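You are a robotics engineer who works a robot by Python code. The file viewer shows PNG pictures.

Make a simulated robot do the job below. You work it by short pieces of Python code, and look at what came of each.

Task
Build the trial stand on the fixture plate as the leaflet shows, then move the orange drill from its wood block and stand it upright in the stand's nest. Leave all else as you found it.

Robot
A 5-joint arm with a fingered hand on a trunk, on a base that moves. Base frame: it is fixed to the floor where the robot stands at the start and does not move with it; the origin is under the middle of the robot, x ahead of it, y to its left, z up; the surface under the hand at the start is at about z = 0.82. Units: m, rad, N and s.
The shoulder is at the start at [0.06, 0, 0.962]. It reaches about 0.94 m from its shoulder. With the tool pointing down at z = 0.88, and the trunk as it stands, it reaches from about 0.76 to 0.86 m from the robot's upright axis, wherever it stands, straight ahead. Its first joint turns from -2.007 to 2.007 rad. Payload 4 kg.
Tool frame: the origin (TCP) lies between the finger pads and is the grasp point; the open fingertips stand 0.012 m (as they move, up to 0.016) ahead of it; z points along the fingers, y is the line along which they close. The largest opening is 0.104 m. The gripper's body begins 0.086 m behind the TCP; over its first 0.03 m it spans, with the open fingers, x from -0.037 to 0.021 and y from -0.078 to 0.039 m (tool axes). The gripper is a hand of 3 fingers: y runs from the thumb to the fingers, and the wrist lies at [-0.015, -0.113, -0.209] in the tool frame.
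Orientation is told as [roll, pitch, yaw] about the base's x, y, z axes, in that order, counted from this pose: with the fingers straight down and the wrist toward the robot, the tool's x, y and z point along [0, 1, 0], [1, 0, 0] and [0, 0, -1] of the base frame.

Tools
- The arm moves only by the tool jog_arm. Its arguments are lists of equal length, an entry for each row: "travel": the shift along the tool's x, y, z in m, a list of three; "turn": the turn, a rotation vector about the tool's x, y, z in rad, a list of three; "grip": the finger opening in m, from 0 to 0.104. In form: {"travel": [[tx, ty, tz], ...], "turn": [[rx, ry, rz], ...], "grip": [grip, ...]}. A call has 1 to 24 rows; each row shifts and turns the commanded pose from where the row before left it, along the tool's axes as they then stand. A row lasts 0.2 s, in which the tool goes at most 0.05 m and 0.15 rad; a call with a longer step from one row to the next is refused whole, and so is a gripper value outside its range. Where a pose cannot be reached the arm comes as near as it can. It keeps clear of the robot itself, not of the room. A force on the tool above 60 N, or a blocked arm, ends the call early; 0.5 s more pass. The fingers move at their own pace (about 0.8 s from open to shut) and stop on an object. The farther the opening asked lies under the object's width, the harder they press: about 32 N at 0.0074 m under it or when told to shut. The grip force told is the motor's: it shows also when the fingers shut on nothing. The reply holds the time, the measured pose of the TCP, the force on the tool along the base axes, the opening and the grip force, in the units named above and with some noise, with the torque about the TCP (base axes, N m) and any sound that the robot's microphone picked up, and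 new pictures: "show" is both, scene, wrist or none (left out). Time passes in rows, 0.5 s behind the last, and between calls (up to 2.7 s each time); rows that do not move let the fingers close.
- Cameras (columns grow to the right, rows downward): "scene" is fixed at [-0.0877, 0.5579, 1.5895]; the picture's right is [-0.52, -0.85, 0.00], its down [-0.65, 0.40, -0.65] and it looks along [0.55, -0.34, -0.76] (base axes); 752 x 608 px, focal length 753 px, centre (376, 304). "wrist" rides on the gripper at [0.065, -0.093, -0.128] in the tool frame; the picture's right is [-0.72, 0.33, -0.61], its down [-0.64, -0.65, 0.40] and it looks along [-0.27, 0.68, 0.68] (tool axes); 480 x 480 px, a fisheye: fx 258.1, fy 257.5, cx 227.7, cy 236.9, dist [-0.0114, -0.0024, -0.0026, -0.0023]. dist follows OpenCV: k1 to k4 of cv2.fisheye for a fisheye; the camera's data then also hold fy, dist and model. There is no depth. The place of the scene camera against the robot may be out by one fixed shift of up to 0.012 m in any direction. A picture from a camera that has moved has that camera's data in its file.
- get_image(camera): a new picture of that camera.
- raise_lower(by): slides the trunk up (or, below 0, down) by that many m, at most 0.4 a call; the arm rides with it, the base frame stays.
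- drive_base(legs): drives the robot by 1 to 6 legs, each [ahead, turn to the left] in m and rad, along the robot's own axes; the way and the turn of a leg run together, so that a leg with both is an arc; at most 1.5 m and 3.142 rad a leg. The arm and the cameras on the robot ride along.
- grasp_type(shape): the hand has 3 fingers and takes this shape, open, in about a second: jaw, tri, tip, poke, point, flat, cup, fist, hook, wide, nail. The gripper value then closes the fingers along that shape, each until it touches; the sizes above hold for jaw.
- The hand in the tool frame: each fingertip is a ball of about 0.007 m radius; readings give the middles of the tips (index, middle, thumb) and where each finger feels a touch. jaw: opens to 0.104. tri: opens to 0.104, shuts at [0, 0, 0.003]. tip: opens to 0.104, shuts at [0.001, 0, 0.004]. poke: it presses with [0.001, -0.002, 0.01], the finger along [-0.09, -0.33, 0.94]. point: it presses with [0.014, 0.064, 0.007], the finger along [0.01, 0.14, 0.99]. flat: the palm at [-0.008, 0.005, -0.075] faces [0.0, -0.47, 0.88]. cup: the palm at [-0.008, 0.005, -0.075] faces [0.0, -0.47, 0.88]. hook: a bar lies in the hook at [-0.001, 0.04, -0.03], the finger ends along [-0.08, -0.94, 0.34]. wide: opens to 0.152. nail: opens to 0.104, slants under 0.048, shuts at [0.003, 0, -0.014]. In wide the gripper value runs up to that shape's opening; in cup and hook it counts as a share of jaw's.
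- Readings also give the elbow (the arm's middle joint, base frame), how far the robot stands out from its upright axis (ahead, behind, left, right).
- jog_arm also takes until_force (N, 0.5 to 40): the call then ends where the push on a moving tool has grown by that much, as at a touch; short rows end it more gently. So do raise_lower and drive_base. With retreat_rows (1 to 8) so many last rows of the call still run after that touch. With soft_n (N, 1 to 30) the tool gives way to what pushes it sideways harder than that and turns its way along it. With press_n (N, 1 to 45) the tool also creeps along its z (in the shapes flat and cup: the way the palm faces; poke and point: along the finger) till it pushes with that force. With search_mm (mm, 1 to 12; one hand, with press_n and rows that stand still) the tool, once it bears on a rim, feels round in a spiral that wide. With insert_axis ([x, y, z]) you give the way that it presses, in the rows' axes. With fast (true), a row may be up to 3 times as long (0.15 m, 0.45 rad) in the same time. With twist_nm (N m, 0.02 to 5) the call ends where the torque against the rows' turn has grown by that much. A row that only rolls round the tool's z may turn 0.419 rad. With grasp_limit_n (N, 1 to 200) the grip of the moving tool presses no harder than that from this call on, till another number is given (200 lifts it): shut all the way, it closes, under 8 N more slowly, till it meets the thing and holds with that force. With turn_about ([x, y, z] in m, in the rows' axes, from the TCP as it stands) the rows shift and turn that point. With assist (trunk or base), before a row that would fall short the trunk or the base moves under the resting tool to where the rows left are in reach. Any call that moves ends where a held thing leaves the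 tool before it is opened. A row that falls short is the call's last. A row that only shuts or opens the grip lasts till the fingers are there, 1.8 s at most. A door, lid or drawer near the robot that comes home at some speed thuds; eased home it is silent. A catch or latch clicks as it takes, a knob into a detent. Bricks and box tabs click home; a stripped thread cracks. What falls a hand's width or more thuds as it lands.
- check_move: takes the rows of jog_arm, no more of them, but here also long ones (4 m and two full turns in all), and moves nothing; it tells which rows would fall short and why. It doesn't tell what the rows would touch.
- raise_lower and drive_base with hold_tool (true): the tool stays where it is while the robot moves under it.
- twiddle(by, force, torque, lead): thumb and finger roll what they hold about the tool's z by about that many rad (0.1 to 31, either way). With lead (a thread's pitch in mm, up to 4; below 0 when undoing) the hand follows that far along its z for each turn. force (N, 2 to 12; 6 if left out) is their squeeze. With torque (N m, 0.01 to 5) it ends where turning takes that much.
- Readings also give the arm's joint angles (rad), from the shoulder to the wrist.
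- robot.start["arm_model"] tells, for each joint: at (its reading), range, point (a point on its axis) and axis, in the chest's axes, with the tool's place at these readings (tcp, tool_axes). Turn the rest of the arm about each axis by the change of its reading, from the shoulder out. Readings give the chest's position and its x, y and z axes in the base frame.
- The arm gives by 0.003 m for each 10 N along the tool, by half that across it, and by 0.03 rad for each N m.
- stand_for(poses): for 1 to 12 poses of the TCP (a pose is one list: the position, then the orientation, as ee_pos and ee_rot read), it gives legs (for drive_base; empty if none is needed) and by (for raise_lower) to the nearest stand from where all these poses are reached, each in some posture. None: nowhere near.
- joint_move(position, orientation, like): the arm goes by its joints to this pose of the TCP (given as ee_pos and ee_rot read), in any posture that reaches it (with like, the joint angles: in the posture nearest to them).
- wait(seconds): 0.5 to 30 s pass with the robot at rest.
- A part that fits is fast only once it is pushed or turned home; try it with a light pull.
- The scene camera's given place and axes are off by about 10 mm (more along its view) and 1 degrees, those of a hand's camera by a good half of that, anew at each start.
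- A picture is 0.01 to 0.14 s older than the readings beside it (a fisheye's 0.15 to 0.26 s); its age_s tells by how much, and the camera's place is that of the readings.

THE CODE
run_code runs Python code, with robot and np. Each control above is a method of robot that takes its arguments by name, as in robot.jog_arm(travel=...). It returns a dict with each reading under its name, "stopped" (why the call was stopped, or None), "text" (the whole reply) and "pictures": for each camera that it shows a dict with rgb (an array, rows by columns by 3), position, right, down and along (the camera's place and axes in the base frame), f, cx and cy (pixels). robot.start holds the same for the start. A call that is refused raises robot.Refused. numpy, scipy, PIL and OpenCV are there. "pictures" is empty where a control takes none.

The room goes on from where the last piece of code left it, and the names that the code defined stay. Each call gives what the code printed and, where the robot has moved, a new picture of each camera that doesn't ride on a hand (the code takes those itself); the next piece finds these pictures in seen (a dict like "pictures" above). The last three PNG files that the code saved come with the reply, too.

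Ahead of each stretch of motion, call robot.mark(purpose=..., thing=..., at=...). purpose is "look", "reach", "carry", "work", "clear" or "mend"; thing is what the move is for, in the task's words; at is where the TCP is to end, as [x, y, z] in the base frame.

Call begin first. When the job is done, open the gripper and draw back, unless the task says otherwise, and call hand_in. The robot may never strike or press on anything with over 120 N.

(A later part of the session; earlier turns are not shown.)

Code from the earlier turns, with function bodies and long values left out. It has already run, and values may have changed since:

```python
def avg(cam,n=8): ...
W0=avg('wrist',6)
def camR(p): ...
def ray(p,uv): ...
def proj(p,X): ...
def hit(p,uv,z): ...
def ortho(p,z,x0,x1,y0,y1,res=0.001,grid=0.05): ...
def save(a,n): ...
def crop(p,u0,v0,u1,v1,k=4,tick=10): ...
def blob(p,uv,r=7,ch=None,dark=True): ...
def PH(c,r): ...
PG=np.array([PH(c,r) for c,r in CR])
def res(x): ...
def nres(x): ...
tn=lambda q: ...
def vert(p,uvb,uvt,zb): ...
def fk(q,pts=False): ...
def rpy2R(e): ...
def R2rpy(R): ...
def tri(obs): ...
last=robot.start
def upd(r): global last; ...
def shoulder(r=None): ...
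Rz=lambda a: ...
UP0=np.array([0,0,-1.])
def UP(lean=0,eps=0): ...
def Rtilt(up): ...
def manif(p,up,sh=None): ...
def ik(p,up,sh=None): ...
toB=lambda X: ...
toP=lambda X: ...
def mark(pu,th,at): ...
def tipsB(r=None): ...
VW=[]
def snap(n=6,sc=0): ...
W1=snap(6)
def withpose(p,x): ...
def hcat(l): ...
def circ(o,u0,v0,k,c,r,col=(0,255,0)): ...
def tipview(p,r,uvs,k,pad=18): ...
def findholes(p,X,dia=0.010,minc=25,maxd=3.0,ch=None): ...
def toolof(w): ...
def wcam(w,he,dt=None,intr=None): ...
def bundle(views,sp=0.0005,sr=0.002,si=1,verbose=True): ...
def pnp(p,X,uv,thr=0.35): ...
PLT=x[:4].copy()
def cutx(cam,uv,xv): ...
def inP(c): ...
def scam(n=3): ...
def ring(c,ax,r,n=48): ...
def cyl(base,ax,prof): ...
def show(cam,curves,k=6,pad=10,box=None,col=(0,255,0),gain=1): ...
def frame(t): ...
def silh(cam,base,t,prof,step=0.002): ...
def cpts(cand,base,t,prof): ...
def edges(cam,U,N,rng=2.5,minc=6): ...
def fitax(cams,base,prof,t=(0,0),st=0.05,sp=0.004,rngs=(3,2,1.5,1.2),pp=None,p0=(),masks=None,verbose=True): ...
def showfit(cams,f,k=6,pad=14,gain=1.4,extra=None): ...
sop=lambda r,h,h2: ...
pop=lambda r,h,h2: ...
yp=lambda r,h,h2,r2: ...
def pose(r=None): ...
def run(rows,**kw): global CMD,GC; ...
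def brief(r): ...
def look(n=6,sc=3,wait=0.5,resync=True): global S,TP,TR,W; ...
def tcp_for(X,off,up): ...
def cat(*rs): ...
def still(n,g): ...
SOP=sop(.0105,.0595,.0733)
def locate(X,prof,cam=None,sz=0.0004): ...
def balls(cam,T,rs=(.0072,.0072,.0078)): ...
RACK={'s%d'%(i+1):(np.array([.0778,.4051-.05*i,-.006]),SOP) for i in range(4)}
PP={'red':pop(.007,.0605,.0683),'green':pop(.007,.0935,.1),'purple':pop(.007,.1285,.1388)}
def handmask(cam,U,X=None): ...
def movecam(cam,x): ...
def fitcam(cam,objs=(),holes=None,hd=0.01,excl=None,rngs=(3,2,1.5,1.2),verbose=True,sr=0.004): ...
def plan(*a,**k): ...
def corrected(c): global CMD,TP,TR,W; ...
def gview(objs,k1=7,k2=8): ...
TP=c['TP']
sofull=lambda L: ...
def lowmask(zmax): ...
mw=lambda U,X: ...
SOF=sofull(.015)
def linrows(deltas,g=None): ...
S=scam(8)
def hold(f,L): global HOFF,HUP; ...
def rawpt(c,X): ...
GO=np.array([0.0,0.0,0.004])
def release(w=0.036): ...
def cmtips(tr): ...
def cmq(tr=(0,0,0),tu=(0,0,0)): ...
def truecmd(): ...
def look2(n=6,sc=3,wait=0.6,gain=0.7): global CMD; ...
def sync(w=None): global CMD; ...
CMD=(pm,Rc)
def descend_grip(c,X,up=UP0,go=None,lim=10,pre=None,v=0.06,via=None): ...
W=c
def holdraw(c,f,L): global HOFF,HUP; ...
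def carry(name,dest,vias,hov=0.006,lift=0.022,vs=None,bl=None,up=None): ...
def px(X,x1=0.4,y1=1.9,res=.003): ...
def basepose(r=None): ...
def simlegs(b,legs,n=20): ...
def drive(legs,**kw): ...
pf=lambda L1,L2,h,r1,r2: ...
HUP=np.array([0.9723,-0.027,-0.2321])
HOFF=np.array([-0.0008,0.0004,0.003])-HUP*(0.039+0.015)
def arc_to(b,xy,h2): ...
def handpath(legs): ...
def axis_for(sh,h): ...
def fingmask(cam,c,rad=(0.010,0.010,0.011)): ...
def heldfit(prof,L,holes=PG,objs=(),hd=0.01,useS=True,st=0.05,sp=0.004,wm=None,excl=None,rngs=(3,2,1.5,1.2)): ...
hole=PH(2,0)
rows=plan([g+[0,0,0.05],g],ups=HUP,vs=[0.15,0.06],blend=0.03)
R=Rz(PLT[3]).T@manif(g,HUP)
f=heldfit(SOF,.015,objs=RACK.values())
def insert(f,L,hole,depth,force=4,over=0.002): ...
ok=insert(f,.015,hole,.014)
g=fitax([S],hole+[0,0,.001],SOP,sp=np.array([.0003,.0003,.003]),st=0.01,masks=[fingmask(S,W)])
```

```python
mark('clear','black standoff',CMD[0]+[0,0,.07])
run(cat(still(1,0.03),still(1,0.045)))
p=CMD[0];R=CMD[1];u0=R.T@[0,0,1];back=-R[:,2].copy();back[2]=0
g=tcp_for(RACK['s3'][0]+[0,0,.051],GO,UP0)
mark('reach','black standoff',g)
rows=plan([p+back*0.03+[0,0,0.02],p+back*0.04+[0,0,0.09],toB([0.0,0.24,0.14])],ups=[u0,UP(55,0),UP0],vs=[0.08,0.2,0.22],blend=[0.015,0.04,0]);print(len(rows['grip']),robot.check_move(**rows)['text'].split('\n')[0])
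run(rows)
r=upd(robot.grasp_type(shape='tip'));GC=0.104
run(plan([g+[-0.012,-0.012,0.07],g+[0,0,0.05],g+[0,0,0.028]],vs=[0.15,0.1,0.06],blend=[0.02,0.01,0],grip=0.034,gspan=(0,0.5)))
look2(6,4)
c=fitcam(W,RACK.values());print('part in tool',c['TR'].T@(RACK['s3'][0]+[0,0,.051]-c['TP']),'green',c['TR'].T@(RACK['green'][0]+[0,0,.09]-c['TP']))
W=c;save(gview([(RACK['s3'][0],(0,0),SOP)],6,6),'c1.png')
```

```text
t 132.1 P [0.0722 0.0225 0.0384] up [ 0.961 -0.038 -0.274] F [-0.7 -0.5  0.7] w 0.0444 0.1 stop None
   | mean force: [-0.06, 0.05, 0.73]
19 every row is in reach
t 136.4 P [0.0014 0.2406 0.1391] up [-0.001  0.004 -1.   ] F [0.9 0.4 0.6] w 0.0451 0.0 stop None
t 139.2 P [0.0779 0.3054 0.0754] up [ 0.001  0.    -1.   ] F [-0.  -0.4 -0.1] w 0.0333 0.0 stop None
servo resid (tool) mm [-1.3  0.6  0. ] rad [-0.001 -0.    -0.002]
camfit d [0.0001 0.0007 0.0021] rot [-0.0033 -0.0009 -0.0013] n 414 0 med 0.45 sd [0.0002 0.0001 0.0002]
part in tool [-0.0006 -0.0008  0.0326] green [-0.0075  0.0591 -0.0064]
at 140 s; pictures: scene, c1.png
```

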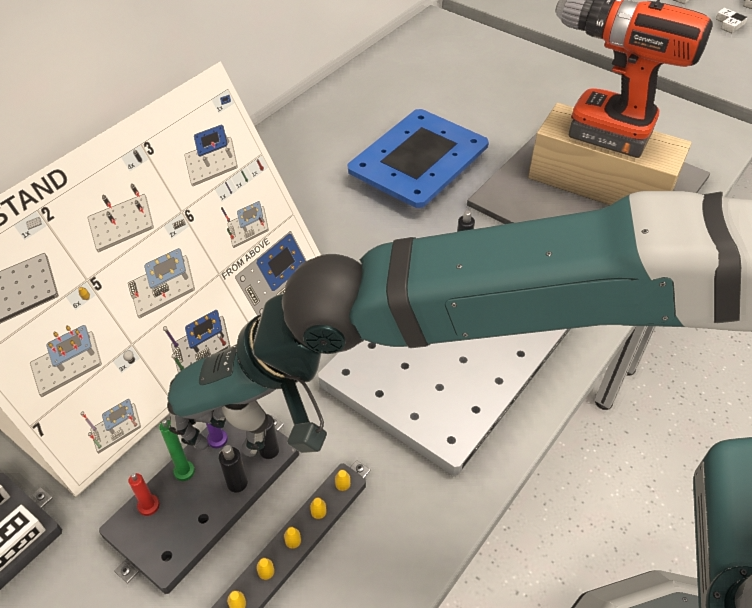

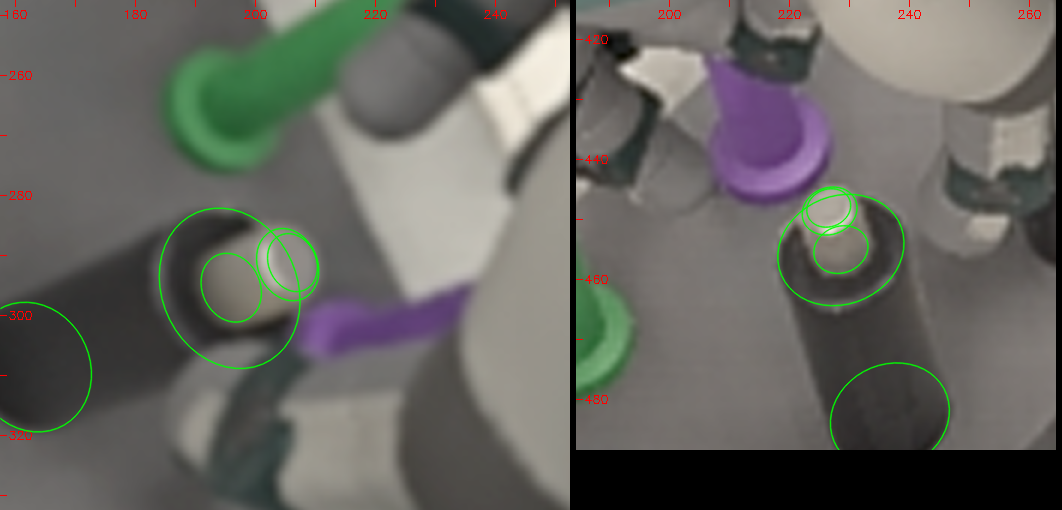

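```python
GO=np.array([-0.0008,0.0,0.004])
r=descend_grip(c,RACK['s3'][0]+[0,0,.050],pre=0.027)
def inhand(name,prof,dz,L):
    c=fitcam(W,[v for k,v in RACK.items() if k!=name],verbose=False)
    f=fitax([c,S],RACK[name][0]+[0,0,dz],prof,masks=[lambda U,X:handmask(c,U),fingmask(S,c)])
    a=frame(f['t'])[:,2];gp=f['base']+a*((c['TP']+c['TR']@[0,0,.003]-f['base'])@a)
    print('grip pt in tool',c['TR'].T@(gp-c['TP']),(c['TR'].T@a).round(3));holdraw(c,f,L);f['cams']=[c,S];return f
look(4,3,wait=0,resync=False);f=inhand('s3',SOP,0,.015)
mark('carry','black standoff',toB(PH(5,2)+[0,0,.055]))
r=run(linrows([[0,0,.004]]*2));print(r['fingertips'])
look2(4,3,wait=1.0);brief(last);print(last['fingertips']);f=inhand('s3',SOP,0.008,.015)
save(showfit(f['cams'],f,6,12),'c1.png')
```

```text
t 140.7 P [0.0758 0.3057 0.0463] up [-0.  0. -1.] F [ 0.7  0.7 -0.4] w 0.0328 0.1 stop None
t 142.0 P [0.0759 0.306  0.0461] up [ 0. -0. -1.] F [-1.1  0.1  0.5] w 0.0197 4.4 stop None
   | mean force: [0.19, 0.35, 0.31]
   | touch: [[-0.001, 0.0098, 0.0041], -, [-0.0006, -0.0117, 0.0027]]
[[0.0, 0.0148, 0.0037], [-0.0088, -0.0028, -0.0488], [-0.0009, -0.0194, 0.0024]]
fit [ 0.0776  0.3052 -0.0051] tilt [-0.013 -0.005] bias [-0.01  0.02] [] n [43, 62] med px 0.09 sd [0.0002 0.0001 0.0004 0.006  0.0029]
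grip pt in tool [-0.0002 -0.0011  0.003 ] [ 0.004 -0.014 -1.   ]
t 142.9 P [0.0769 0.3056 0.053 ] up [ 0.     0.001 -1.   ] F [ 0.8  1.  -0.5] w 0.018 9.3 stop None
   | touch: [[-0.0007, 0.0088, 0.0037], -, [-0.0009, -0.0112, 0.0026]]
[[0.0009, 0.0139, 0.0044], [-0.0095, -0.0022, -0.0568], [-0.0002, -0.0187, 0.003]]
servo resid (tool) mm [-0.1  0.8  1.6] rad [-0.     0.001 -0.001]
t 143.9 P [0.0769 0.3056 0.0529] up [ 0.     0.001 -1.   ] F [ 0.2  0.5 -0.5] w 0.0179 9.9 stop None
   | mean force: [0.2, -0.01, -0.51]
   | touch: [[-0.0008, 0.0092, 0.0035], -, [-0.0004, -0.0124, 0.0026]]
[[0.0009, 0.0139, 0.0044], [-0.0095, -0.001, -0.0576], [-0.0002, -0.0178, 0.0017]]
fit [0.0779 0.3044 0.0015] tilt [ 0.002 -0.009] bias [-0.05 -0.1 ] [] n [45, 60] med px 0.08 sd [0.0002 0.0001 0.0004 0.0041 0.0034]
grip pt in tool [-0.0016 -0.0008  0.003 ] [-0.009 -0.002 -1.   ]
at 144 s; pictures: scene, c1.png
```

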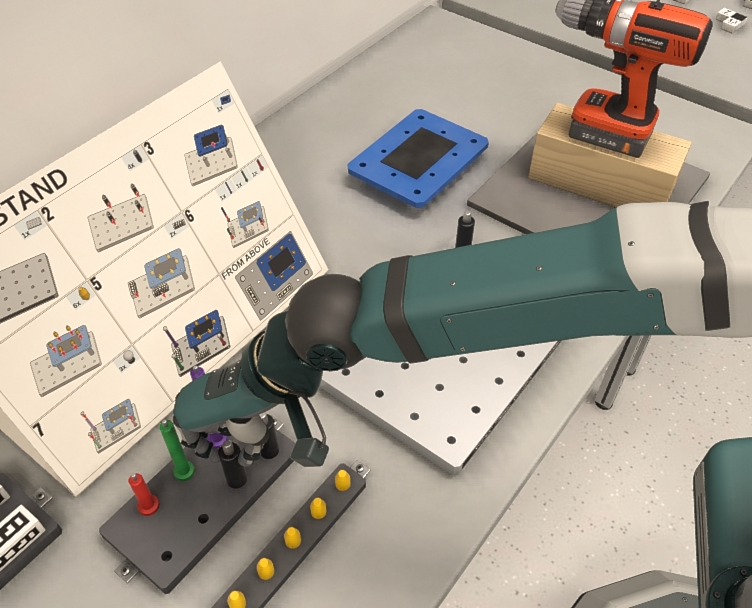

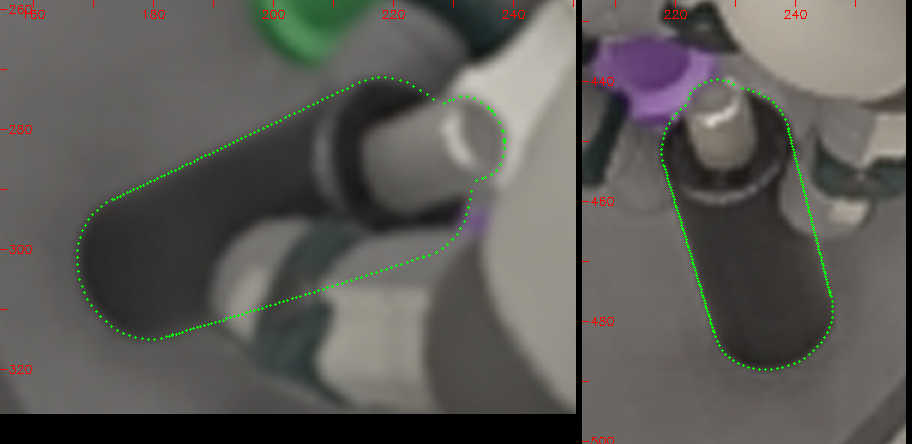

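```python
look(4,3,wait=2.0,resync=False);brief(last);print(last['fingertips']);f=inhand('s3',SOP,0.007,.015)
```

```text
t 145.9 P [0.0769 0.3056 0.0529] up [ 0.     0.001 -1.   ] F [-0.8 -0.  -1.4] w 0.0179 10.5 stop None
   | mean force: [-0.03, 0.41, -1.09]
   | touch: [[-0.0014, 0.0095, 0.0038], -, [-0.0013, -0.0122, 0.0021]]
[[0.0009, 0.0139, 0.0044], [-0.0095, -0.001, -0.0576], [-0.0002, -0.0178, 0.0017]]
fit [0.078  0.3043 0.0014] tilt [ 0.002 -0.009] bias [-0.05 -0.1 ] [] n [44, 61] med px 0.09 sd [0.0002 0.0001 0.0004 0.004  0.0034]
grip pt in tool [-0.0017 -0.0008  0.003 ] [-0.01  -0.003 -1.   ]
at 146 s; pictures: scene
```

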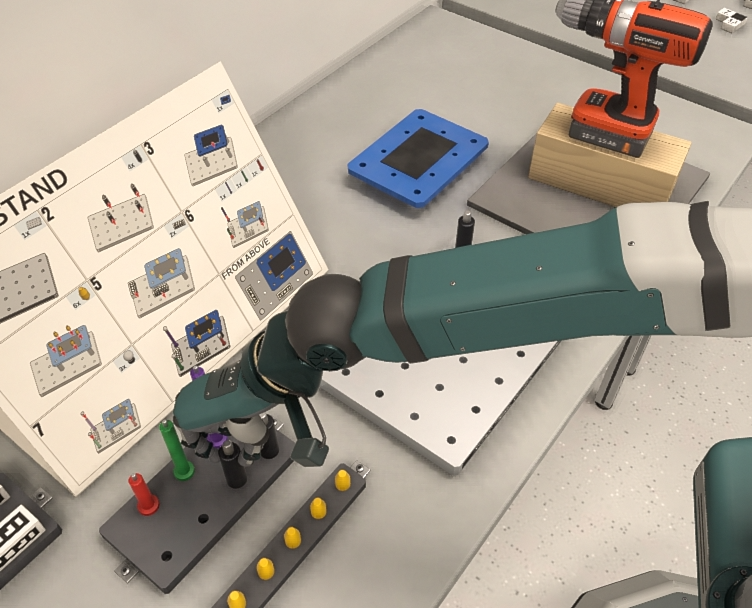

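```python
def carry(name,dest,vias,hov=0.006,lift=0.04,v=0.15,acc=0.25,up=None,down=0.025,chk=True):
    up=HUP if up is None else up
    g=tcp_for(dest+[0,0,hov],HOFF,up);mark('carry',name,g-[0,0,hov+0.01]);p=CMD[0];u0=CMD[1].T@[0,0,1]
    wps=[p+[0,0,0.014],p+[0,0,lift]]+[toB(q) for q in vias]+[g+[0,0,down],g];n=len(vias)
    rows=plan(wps,ups=[u0,u0]+[up]*(n+2),vs=[0.03,0.07]+[v]*(n+1)+[0.05],acc=acc,blend=[0.002,0.01]+[0.05]*n+[0.015,0])
    t=robot.check_move(**{k:q[:24] for k,q in rows.items()})['text'].split('\n')[0]
    if 'every row' not in t: raise Exception(t)
    return run(rows)
del RACK['s3'];hole=PH(5,2)
r=carry('black standoff',hole,[[0.03,0.28,0.105],[-0.025,0.15,0.105]],lift=0.045);print(r['fingertips'])
look2(6,4)
if not r['stopped']:
    f=heldfit(SOF,.015);save(showfit(f['cams'],f,6,12,extra=[ring(hole,[0,0,1],.005)]),'c1.png')
```

```text
t 150.9 P [-0.0225 -0.1225  0.0744] up [-0.006 -0.004 -1.   ] F [-0.8 -0.4 -0.7] w 0.0177 10.1 stop None
   | touch: [[0.0003, 0.0087, 0.0035], -, [-0.0011, -0.0116, 0.0026]]
[[0.0008, 0.0122, 0.0042], [-0.0095, -0.001, -0.0576], [0.0009, -0.0169, 0.0036]]
servo resid (tool) mm [1.3 1.8 0.9] rad [ 0.     0.003 -0.   ]
camfit d [-0.0004 -0.0008  0.0016] rot [-0.0024  0.0051 -0.0014] n 0 15 med 0.52 sd [0.0002 0.0002 0.0003]
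fit [-0.0248 -0.1246  0.0229] tilt [0.009 0.001] bias [-0.01  0.  ] [] n [45, 81] med px 0.09 sd [0.0001 0.0002 0.0002 0.0028 0.0035]
tip [-0.0249 -0.1246  0.0079] grip pt in tool [-0.0015 -0.0011  0.003 ] [-0.008  0.    -1.   ]
at 152 s; pictures: scene, c1.png
```

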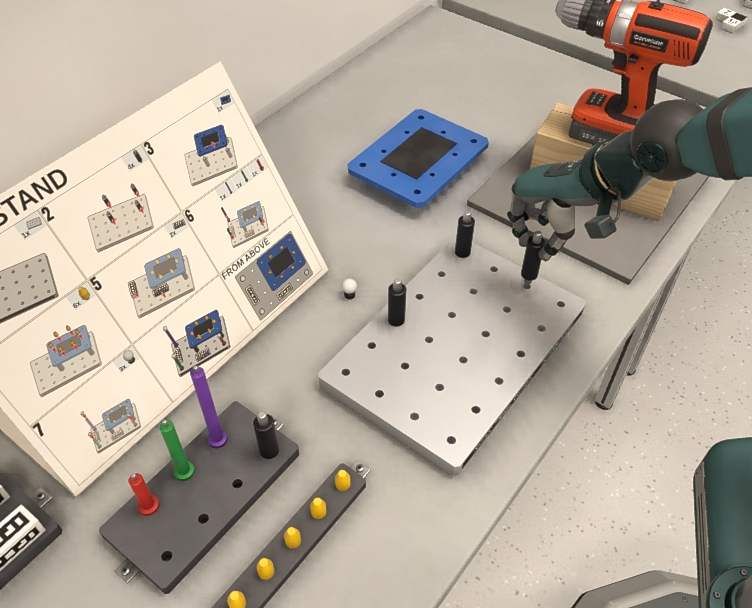

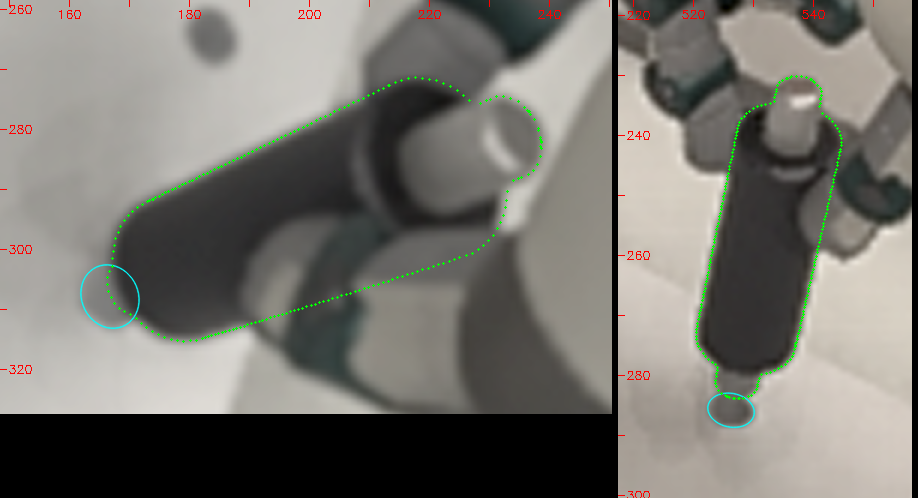

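```python
ok=insert(f,.015,hole,.014);print(ok)
def reach(name,X,vias,w,up=UP0,go=None,hov=0.028,top=0.05,rise=0.05,off=(0,0,0),v=0.22,gspan=(0,0.7)):
    g=tcp_for(X,GO if go is None else go,up);mark('reach',name,g);p=CMD[0];u0=CMD[1].T@[0,0,1];n=len(vias);o=Rz(PLT[3])@np.array(off,float)
    rows=plan([p+[0,0,rise]]+[toB(q) for q in vias]+[g+o+[0,0,top],g+o+[0,0,hov]],ups=[u0]+[up]*(n+2),vs=[0.13]+[v]*n+[0.17,0.06],blend=[0.015]+[0.07]*n+[0.015,0],grip=w,gspan=gspan)
    t=robot.check_move(**{k:q[:24] for k,q in rows.items()})['text'].split('\n')[0]
    if 'every row' not in t: raise Exception(t)
    return run(rows)
if ok:
    mark('clear','black standoff',CMD[0]+[0,0,.05]);run(still(1,0.033))
    GO=np.array([0.0002,0.0,0.004])
    reach('black standoff',RACK['s4'][0]+[0,0,.05],[[-0.03,0.08,0.115],[0.02,0.21,0.11]],0.033,off=(-0.002,-0.001,0),rise=0.055)
    look2(6,4)
    c=fitcam(W,RACK.values());print('part in tool',c['TR'].T@(RACK['s4'][0]+[0,0,.05]-c['TP']),'purple',c['TR'].T@(RACK['purple'][0]+[0,0,.11]-c['TP']))
    W=c;save(gview([(RACK['s4'][0],(0,0),SOP),(RACK['purple'][0],(0,0),PP['purple'])],6,6),'c1.png')
```

```text
t 153.7 P [-0.0227 -0.1231  0.0539] up [-0.008 -0.003 -1.   ] F [1.1 0.8 0.1] w 0.0172 10.1 stop stopped in row 7: the force on the tool changed by as much as was asked; the commanded pose now lies on the row's line, as far along as the tool got
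   | touch: [[-0.0009, 0.0088, 0.0043], -, [-0.0006, -0.0114, 0.0029]]
   | stopped in row 7: the force on the tool changed by as much as was asked; the commanded pose now lies on the row's line, as far along as the tool got
tip now at [ 0.0001 -0.0003 -0.0128] wanted depth -0.014
True
t 155.0 P [-0.0244 -0.1249  0.0522] up [-0.01  -0.004 -1.   ] F [0.7 0.1 0.7] w 0.0324 0.1 stop None
   | mean force: [-0.03, 0.31, 0.44]
t 158.3 P [0.0754 0.2553 0.0769] up [ 0.002  0.    -1.   ] F [ 1.2 -0.5 -0.3] w 0.0324 0.0 stop None
servo resid (tool) mm [ 0.9  0.9 -0.7] rad [-0.001  0.003 -0.002]
camfit d [ 0.     -0.0009  0.0002] rot [-0.005  -0.0022 -0.0016] n 450 0 med 0.51 sd [0.0002 0.0001 0.0002]
part in tool [-0.0003  0.0025  0.0334] purple [-0.0034  0.0627 -0.0266]
at 159 s; pictures: scene, c1.png
```

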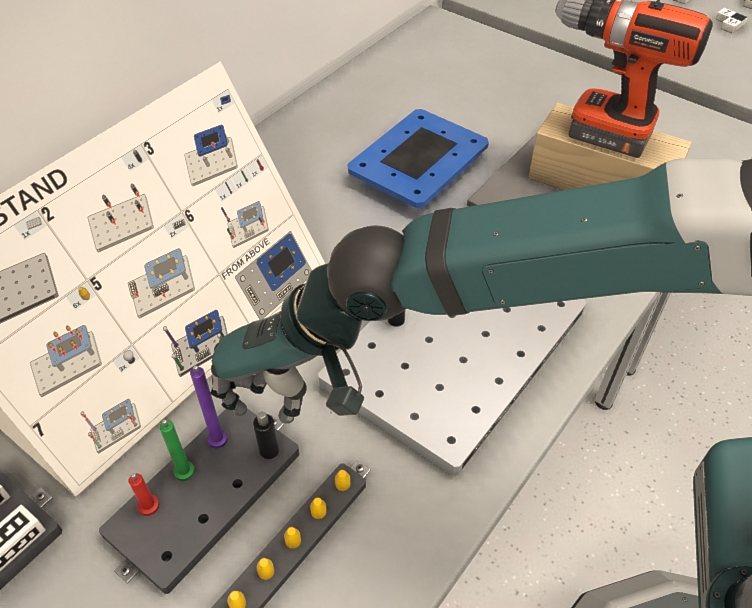

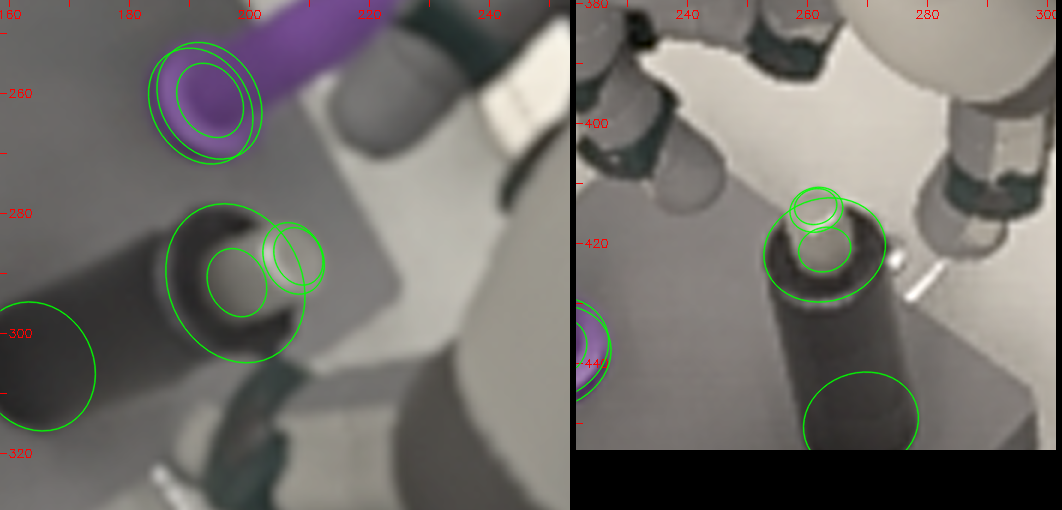

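```python
r=descend_grip(c,RACK['s4'][0]+[0,0,.050],pre=0.027,go=np.array([0.0002,0.0005,0.004]))
look2(4,3,wait=0.6);brief(last);f=inhand('s4',SOP,0,.015)
gp=HOFF+HUP*((np.array([0,0,.003])-HOFF)@HUP)
if abs(gp[0])<0.003 and last['grip_force']>7:
    del RACK['s4'];hole=PH(2,2)
    r=carry('black standoff',hole,[[0.02,0.2,0.105]],lift=0.05);print(r['fingertips'])
    look2(6,4)
    if not r['stopped']:
        f=heldfit(SOF,.015);save(showfit(f['cams'],f,6,12,extra=[ring(hole,[0,0,1],.005)]),'c1.png')
```

```text
t 159.9 P [0.0778 0.2565 0.0473] up [ 0.001 -0.001 -1.   ] F [-0.4  0.   0.2] w 0.0324 0.1 stop None
t 161.4 P [0.0785 0.2557 0.0474] up [ 0.     0.001 -1.   ] F [-0.4 -0.4  0.2] w 0.0184 10.7 stop None
   | mean force: [-0.06, 0.09, 0.16]
   | touch: [[0.0003, 0.0115, 0.0036], -, [-0.001, -0.0114, 0.0035]]
[[0.001, 0.015, 0.0041], [-0.0092, -0.004, -0.0501], [-0.0003, -0.0178, 0.0031]]
servo resid (tool) mm [ 0.1  1.9 -0.9] rad [-0.001 -0.001  0.   ]
t 162.0 P [0.0785 0.2557 0.0474] up [ 0.     0.001 -1.   ] F [0.1 0.4 0.3] w 0.0177 9.6 stop None
   | mean force: [-0.09, -0.22, 0.0]
   | touch: [[0.0002, 0.0113, 0.003], -, [-0.0008, -0.0108, 0.0034]]
fit [ 0.0784  0.2547 -0.0062] tilt [0.005 0.016] bias [-0.12 -0.03] [] n [46, 61] med px 0.09 sd [0.0002 0.0001 0.0004 0.0043 0.0028]
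grip pt in tool [0.0002 0.0006 0.003 ] [ 0.009  0.013 -1.   ]
t 165.7 P [-0.0261  0.0238  0.0748] up [ 0.006  0.008 -1.   ] F [ 0.2  0.  -1.2] w 0.0177 9.9 stop None
   | touch: [[0.0012, 0.0109, 0.0032], -, [-0.0001, -0.0112, 0.0029]]
[[-0.0006, 0.0145, 0.0041], [-0.0075, -0.0028, -0.0596], [0.0, -0.0157, 0.0036]]
servo resid (tool) mm [1.  0.9 0. ] rad [ 0.004  0.    -0.005]
camfit d [-0.0001 -0.0008  0.0006] rot [-0.0032  0.0019 -0.0034] n 0 16 med 0.54 sd [0.0001 0.0001 0.0001]
fit [-0.026   0.0241  0.0222] tilt [0.004 0.01 ] bias [0.01 0.03] [] n [51, 76] med px 0.12 sd [0.0001 0.0001 0.0002 0.0029 0.0029]
tip [-0.0261  0.0239  0.0072] grip pt in tool [0.0003 0.0004 0.003 ] [ 0.015  0.012 -1.   ]
at 166 s; pictures: scene, c1.png
```

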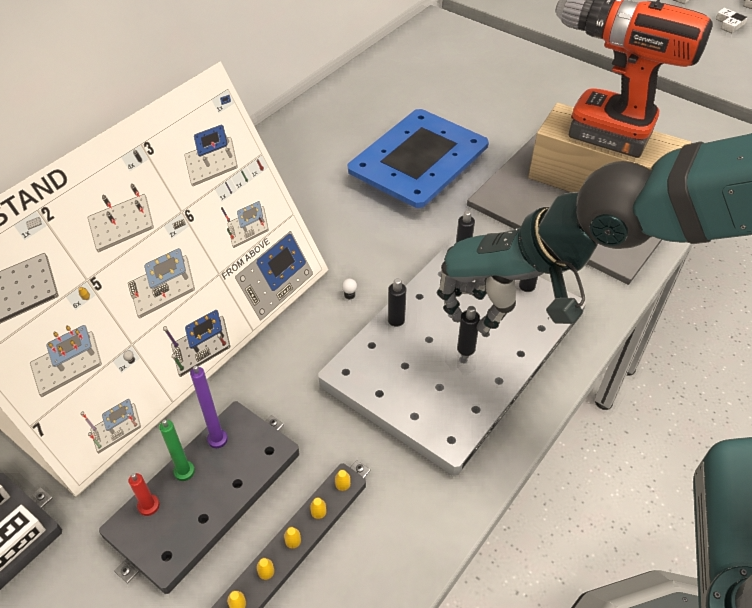

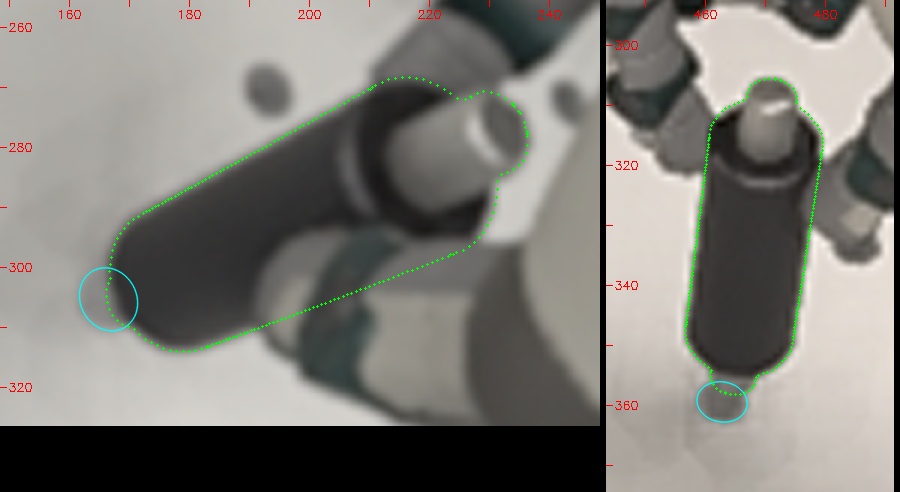

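```python
ok=insert(f,.015,hole,.014);print(ok)
if ok:
    mark('clear','black standoff',CMD[0]+[0,0,.08]);run(still(1,0.033))
    mark('reach','blue nest',toB([.24,-.255,.0]))
    p=CMD[0];run(plan([p+[0,0,0.05],toB([0.0,-0.02,0.17])],ups=UP0,vs=[0.13,0.18],blend=0.02))
    r=upd(robot.grasp_type(shape='wide'));GC=0.152
    look2(8,8);print(last['fingertips'],last['gripper_width'])
    for cr in[(5,0),(2,0),(5,2),(2,2)]:fitax([S],PH(*cr)+[0,0,.001],SOP,sp=np.array([.0003,.0003,.003]),st=0.01)
    c2=proj(S,TP);save(crop(S,c2[0]-110,c2[1]-100,c2[0]+110,c2[1]+60,5),'c1.png');save(crop(W,0,0,480,480,2,20),'w1.png')
```

```text
t 168.1 P [-0.0252  0.0229  0.0536] up [ 0.008  0.016 -1.   ] F [ 0.8 -0.9  0.6] w 0.0189 10.2 stop None
   | touch: [[0.0007, 0.0109, 0.0044], -, [-0.0013, -0.0108, 0.0025]]
tip now at [ 0.0004 -0.0031 -0.0146] wanted depth -0.014
True
t 169.4 P [-0.0262  0.0237  0.0521] up [ 0.009  0.016 -1.   ] F [-0.5  0.3  0.2] w 0.034 0.0 stop None
   | mean force: [0.04, 0.05, 0.61]
t 171.0 P [ 0.0007 -0.0196  0.1694] up [ 0.002  0.001 -1.   ] F [-0.1 -0.5 -0.3] w 0.0341 0.0 stop None
servo resid (tool) mm [0.5 1.4 0.2] rad [-0.003 -0.    -0.001]
[[0.0062, 0.0821, -0.0146], [-0.0116, 0.0825, -0.0124], [-0.0003, -0.0829, -0.0149]] 0.1521
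fit [ 0.0748 -0.1251  0.0015] tilt [-0.023  0.046] bias [-0.02] [] n [103] med px 0.08 sd [0.0002 0.0003 0.0005 0.0051 0.0086]
fit [0.075  0.025  0.0009] tilt [-0.     0.007] bias [-0.01] [] n [103] med px 0.07 sd [0.0002 0.0002 0.0004 0.0035 0.0047]
fit [-0.0252 -0.1251  0.0007] tilt [ 0.014 -0.04 ] bias [-0.01] [] n [99] med px 0.09 sd [0.0002 0.0003 0.0004 0.0037 0.0069]
fit [-0.0246  0.0251  0.001 ] tilt [-0.005  0.008] bias [0.07] [] n [100] med px 0.09 sd [0.0002 0.0003 0.0005 0.0032 0.005 ]
at 173 s; pictures: scene, c1.png, w1.png
```

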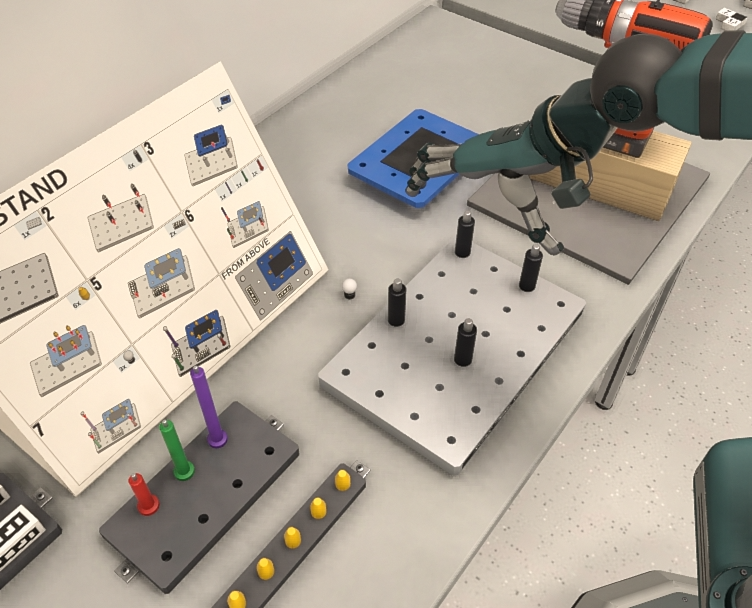

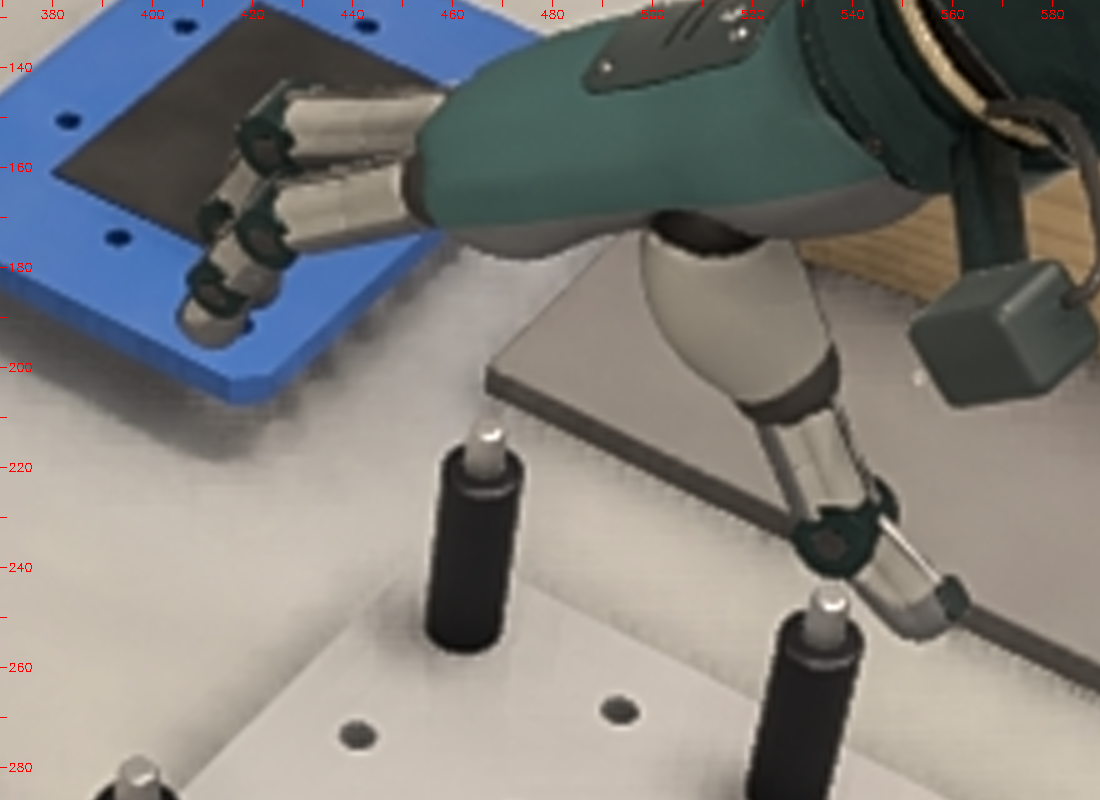

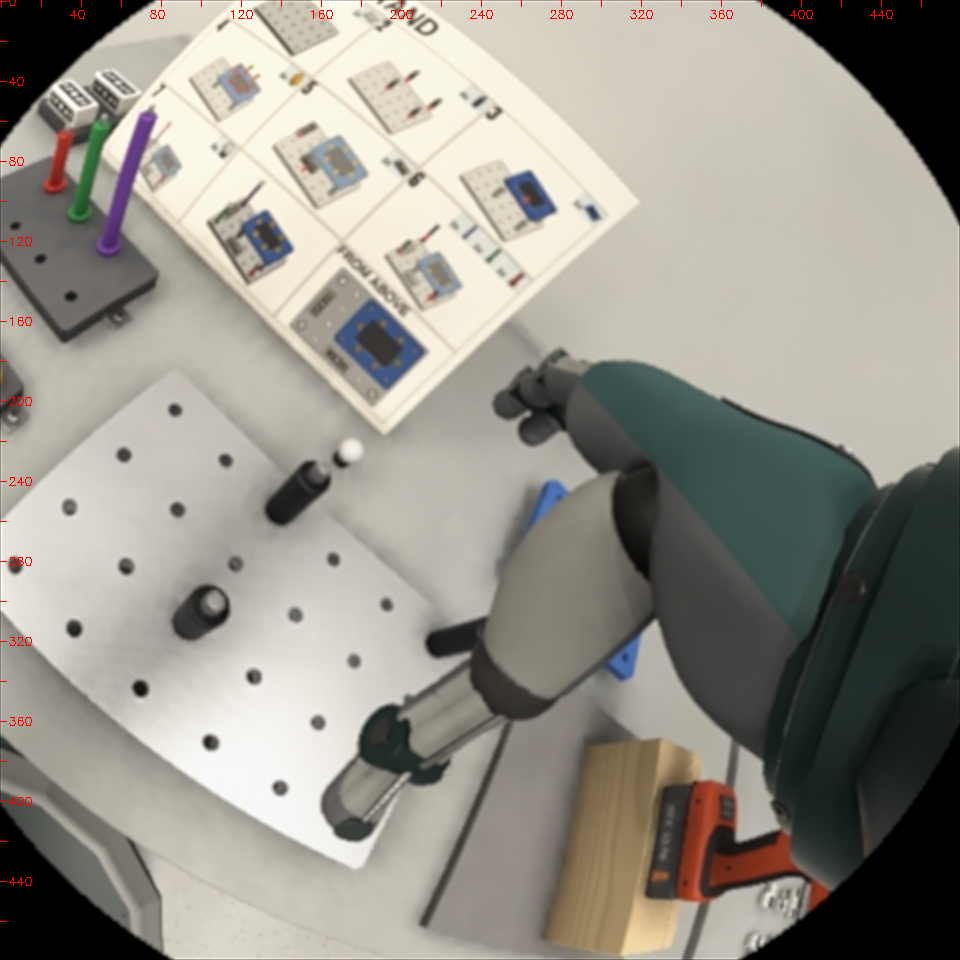

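```python
c=fitcam(W,[],PG);p,R=c['TP'],c['TR']
def cutx(cam,uv,xv):
    o=R.T@(cam['position']-p);d=R.T@ray(cam,uv)[0];return o+d*(xv-o[0])/d[0]
print('thumb IP',cutx(S,(540.5,231.5),0),cutx(c,(200,373),0),'tip',cutx(S,(553.5,247),0),cutx(c,(175,404),0),'MCP',cutx(S,(527,203),0))
print('index tip',cutx(S,(411.5,190),.006),'DIP',cutx(S,(413,183),.008),'PIP',cutx(S,(423,171),.01))
T=np.array(last['fingertips'])@R.T+p
a=show(S,balls(S,T),8,box=(515,195,575,262));b=show(c,balls(c,T),6,box=(150,335,240,425))
Wh=[w for w in VW if 'TR' in w and abs(w['TR'][2,0])>.9][-1]
q=proj(Wh,[.24,-.255,0]);d=crop(Wh,q[0]-70,q[1]-45,q[0]+70,q[1]+45,5)
save(hcat([a,b,d]),'c1.png');save(hcat([crop(W1,0,20,120,100,7),crop(W0,0,50,120,135,7)]),'c2.png')
```

```text
camfit d [0.0001 0.0005 0.0014] rot [-0.001   0.0046 -0.0016] n 0 17 med 0.40 sd [0.0005 0.0004 0.0002]
thumb IP [ 0.     -0.0666 -0.0278] [ 0.     -0.065  -0.0264] tip [ 0.     -0.0834 -0.0151] [ 0.     -0.0842 -0.0159] MCP [ 0.     -0.0467 -0.056 ]
index tip [ 0.006   0.0832 -0.0145] DIP [ 0.008   0.0805 -0.027 ] PIP [ 0.01    0.068  -0.0506]
at 173 s; pictures: c1.png, c2.png
```

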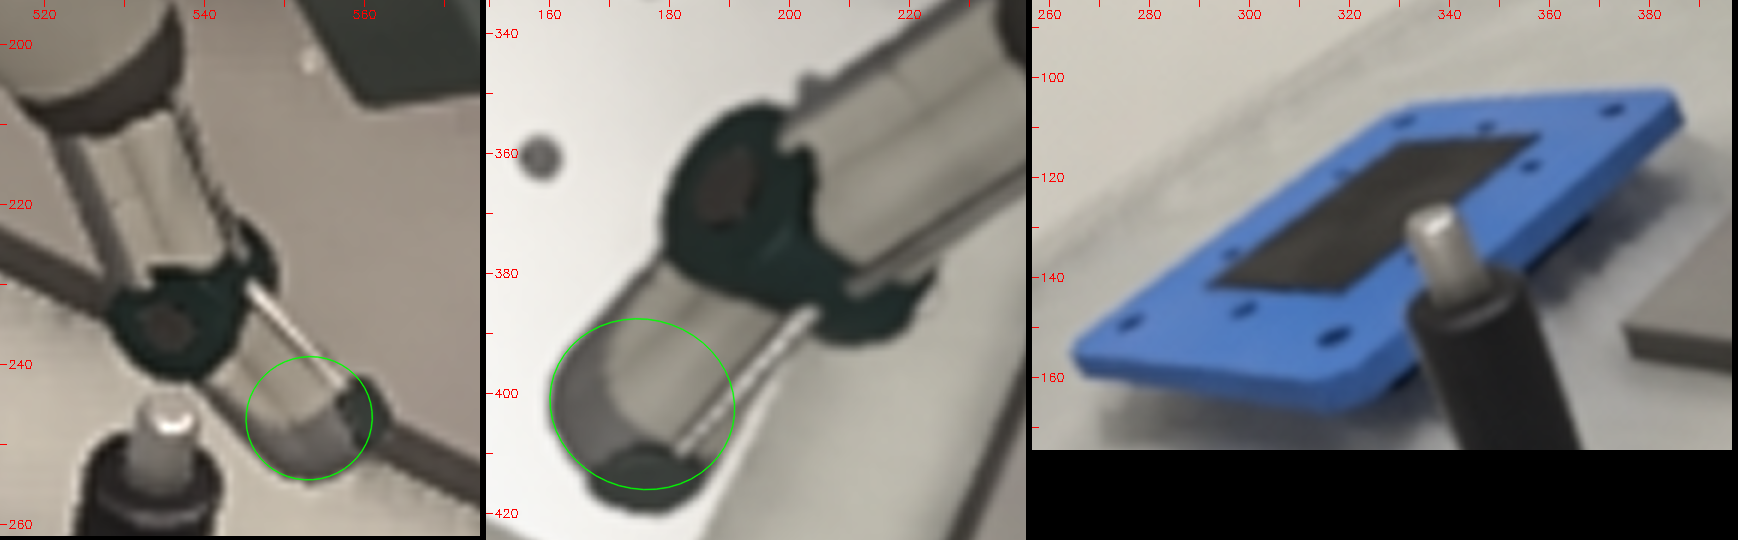

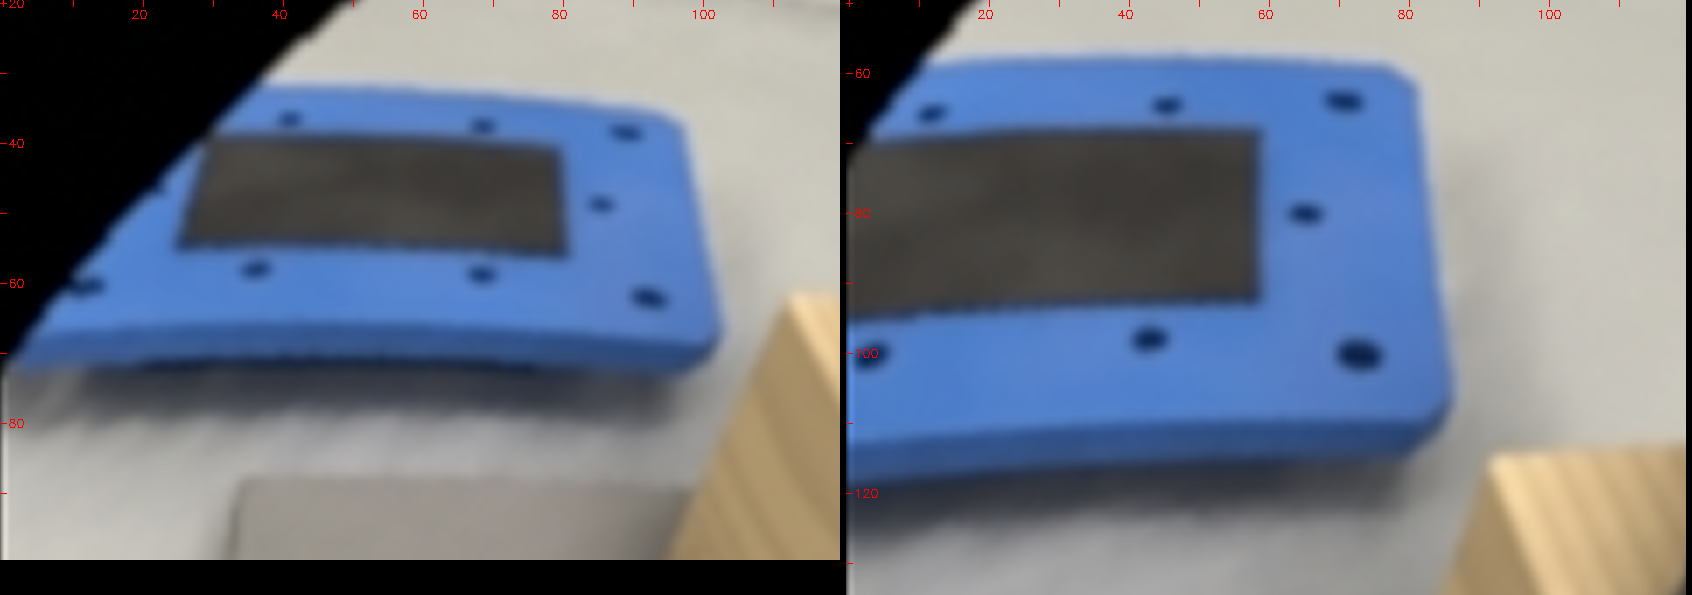

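```python
r=upd(robot.grasp_type(shape='hook'));GC=0.104
look2(8,6);print(last['fingertips'],last['gripper_width']);c=fitcam(W,[],PG);Wk=c;Sk=S
T=np.array(last['fingertips'])@c['TR'].T+c['TP']
c2=proj(S,TP);save(show(S,balls(S,T),7,box=(c2[0]-80,c2[1]-95,c2[0]+100,c2[1]+30),gain=1.3),'c1.png');save(show(c,balls(c,T),3,box=(130,130,450,420),gain=1.3),'w1.png')
```

```text
servo resid (tool) mm [0.4 1.6 0.2] rad [-0.003  0.    -0.001]
[[0.0079, 0.0328, -0.0173], [-0.0099, 0.0367, -0.0114], [0.0494, 0.0482, -0.0402]] 0.0398
camfit d [-0.0001  0.0005  0.0013] rot [-0.0007  0.0029 -0.0014] n 0 19 med 0.43 sd [0.0004 0.0003 0.0002]
at 175 s; pictures: scene, c1.png, w1.png
```

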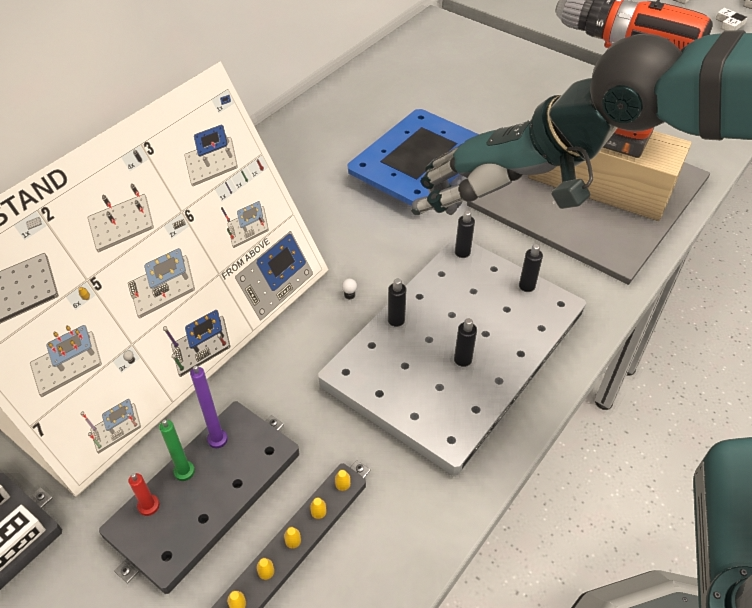

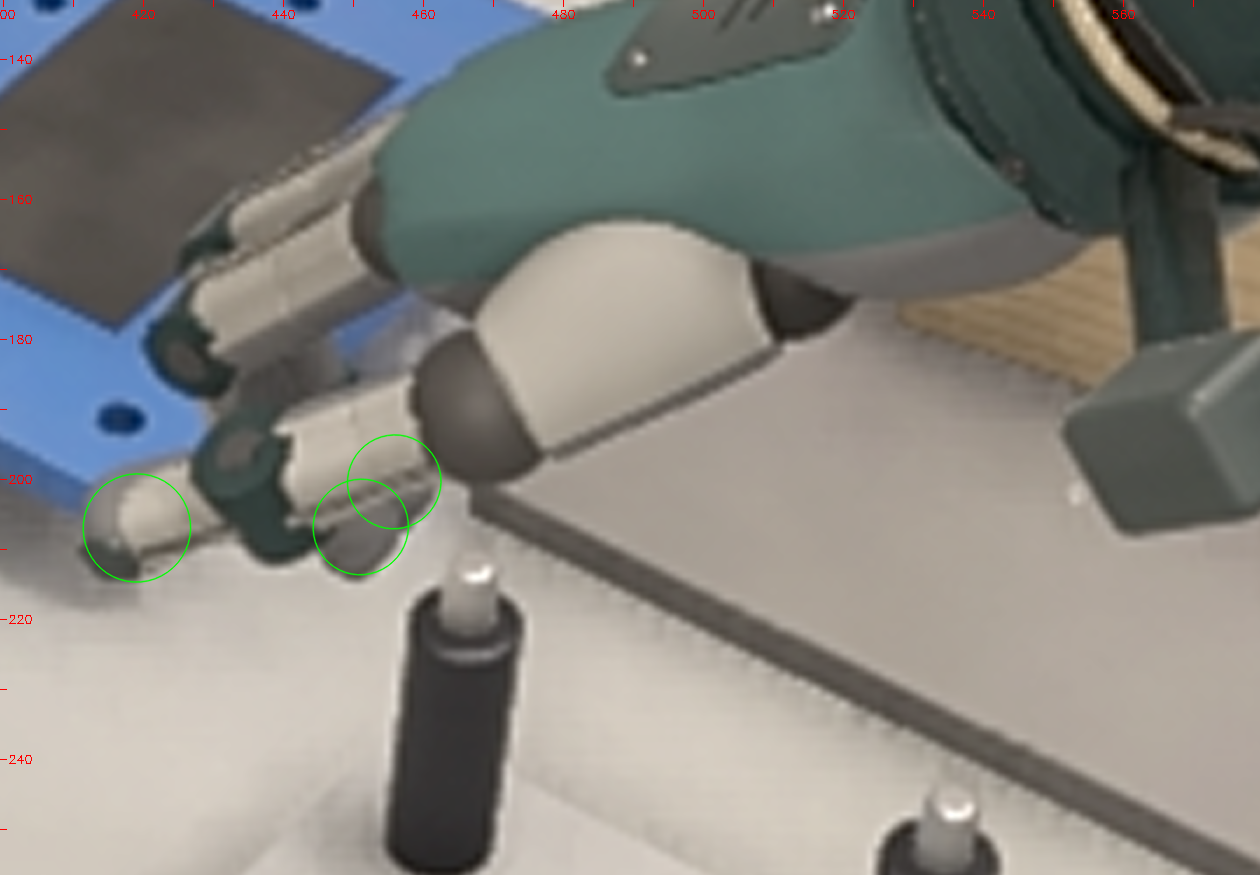

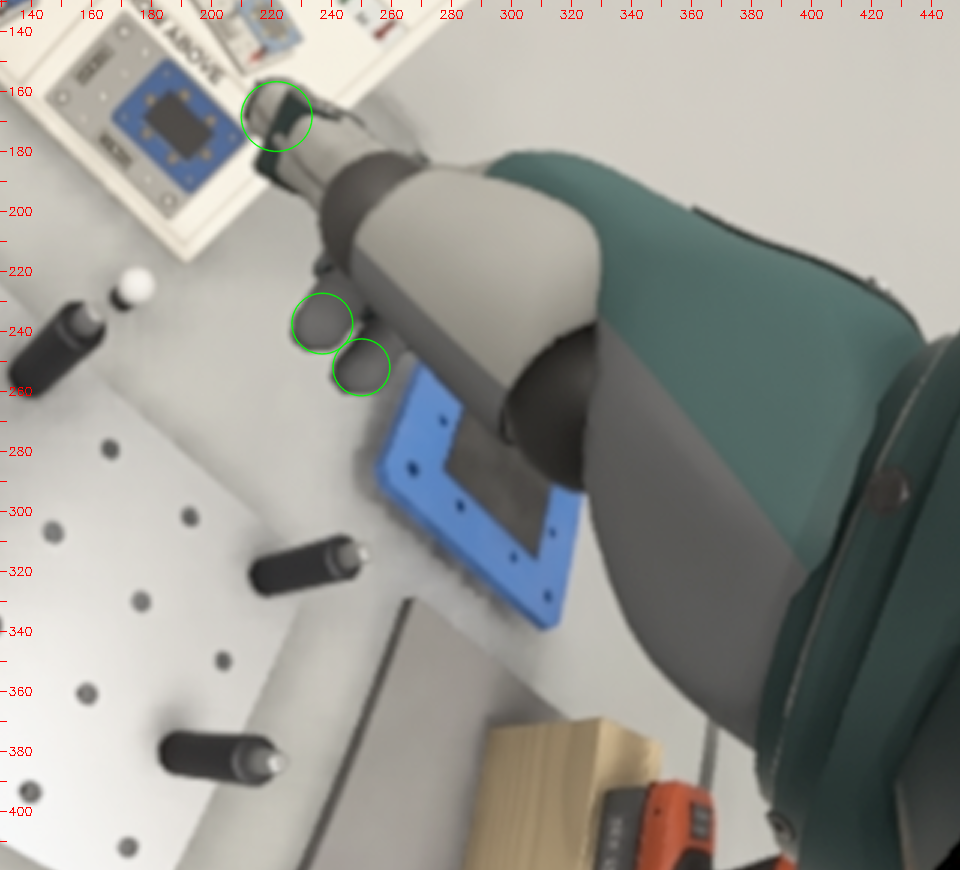

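```python
mark('look','blue nest',CMD[0])
HK={0.104:(Wk,Sk,last['fingertips'])}
for g_ in(0.07,0.035,0.0):
    r=run(still(1,g_),grasp_limit_n=30);look(6,4,wait=0.6,resync=False);c=movecam(W,Wk['corr']);HK[g_]=(c,S,last['fingertips']);print(g_,last['fingertips'],last['gripper_width'])
L1=[];L2=[]
for g_ in(0.07,0.035,0.0):
    c,s_,ft=HK[g_];T=np.array(ft)@c['TR'].T+c['TP']
    L1.append(show(s_,balls(s_,T),6,box=(405,140,525,225),gain=1.3));L2.append(show(c,balls(c,T),4,box=(195,145,350,320),gain=1.5))
save(hcat(L1),'c1.png');save(hcat(L2),'w1.png')
```

```text
t 175.6 P [ 0.0008 -0.0201  0.1693] up [ 0.001  0.003 -1.   ] F [-0.2  0.3 -0.7] w 0.0271 0.2 stop None
   | mean force: [0.0, 0.05, 0.33]
0.07 [[0.0079, 0.0179, -0.0262], [-0.0105, 0.0194, -0.0212], [0.0501, 0.0481, -0.0421]] 0.027
t 177.3 P [ 0.0008 -0.0201  0.1693] up [ 0.001  0.003 -1.   ] F [-0.7 -0.1  0.1] w 0.0133 0.1 stop None
   | mean force: [0.06, 0.13, 0.24]
0.035 [[0.0076, 0.0066, -0.0404], [-0.01, 0.009, -0.0356], [0.0486, 0.0491, -0.0422]] 0.0133
t 179.0 P [ 0.0008 -0.0201  0.1693] up [ 0.001  0.003 -1.   ] F [-0.9  0.3  0. ] w 0.0002 30.0 stop None
   | mean force: [0.06, -0.15, 0.12]
0.0 [[0.0081, 0.0018, -0.0605], [-0.0104, 0.0021, -0.059], [0.0411, 0.0519, -0.043]] 0.0
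at 180 s; pictures: scene, w1.png
```

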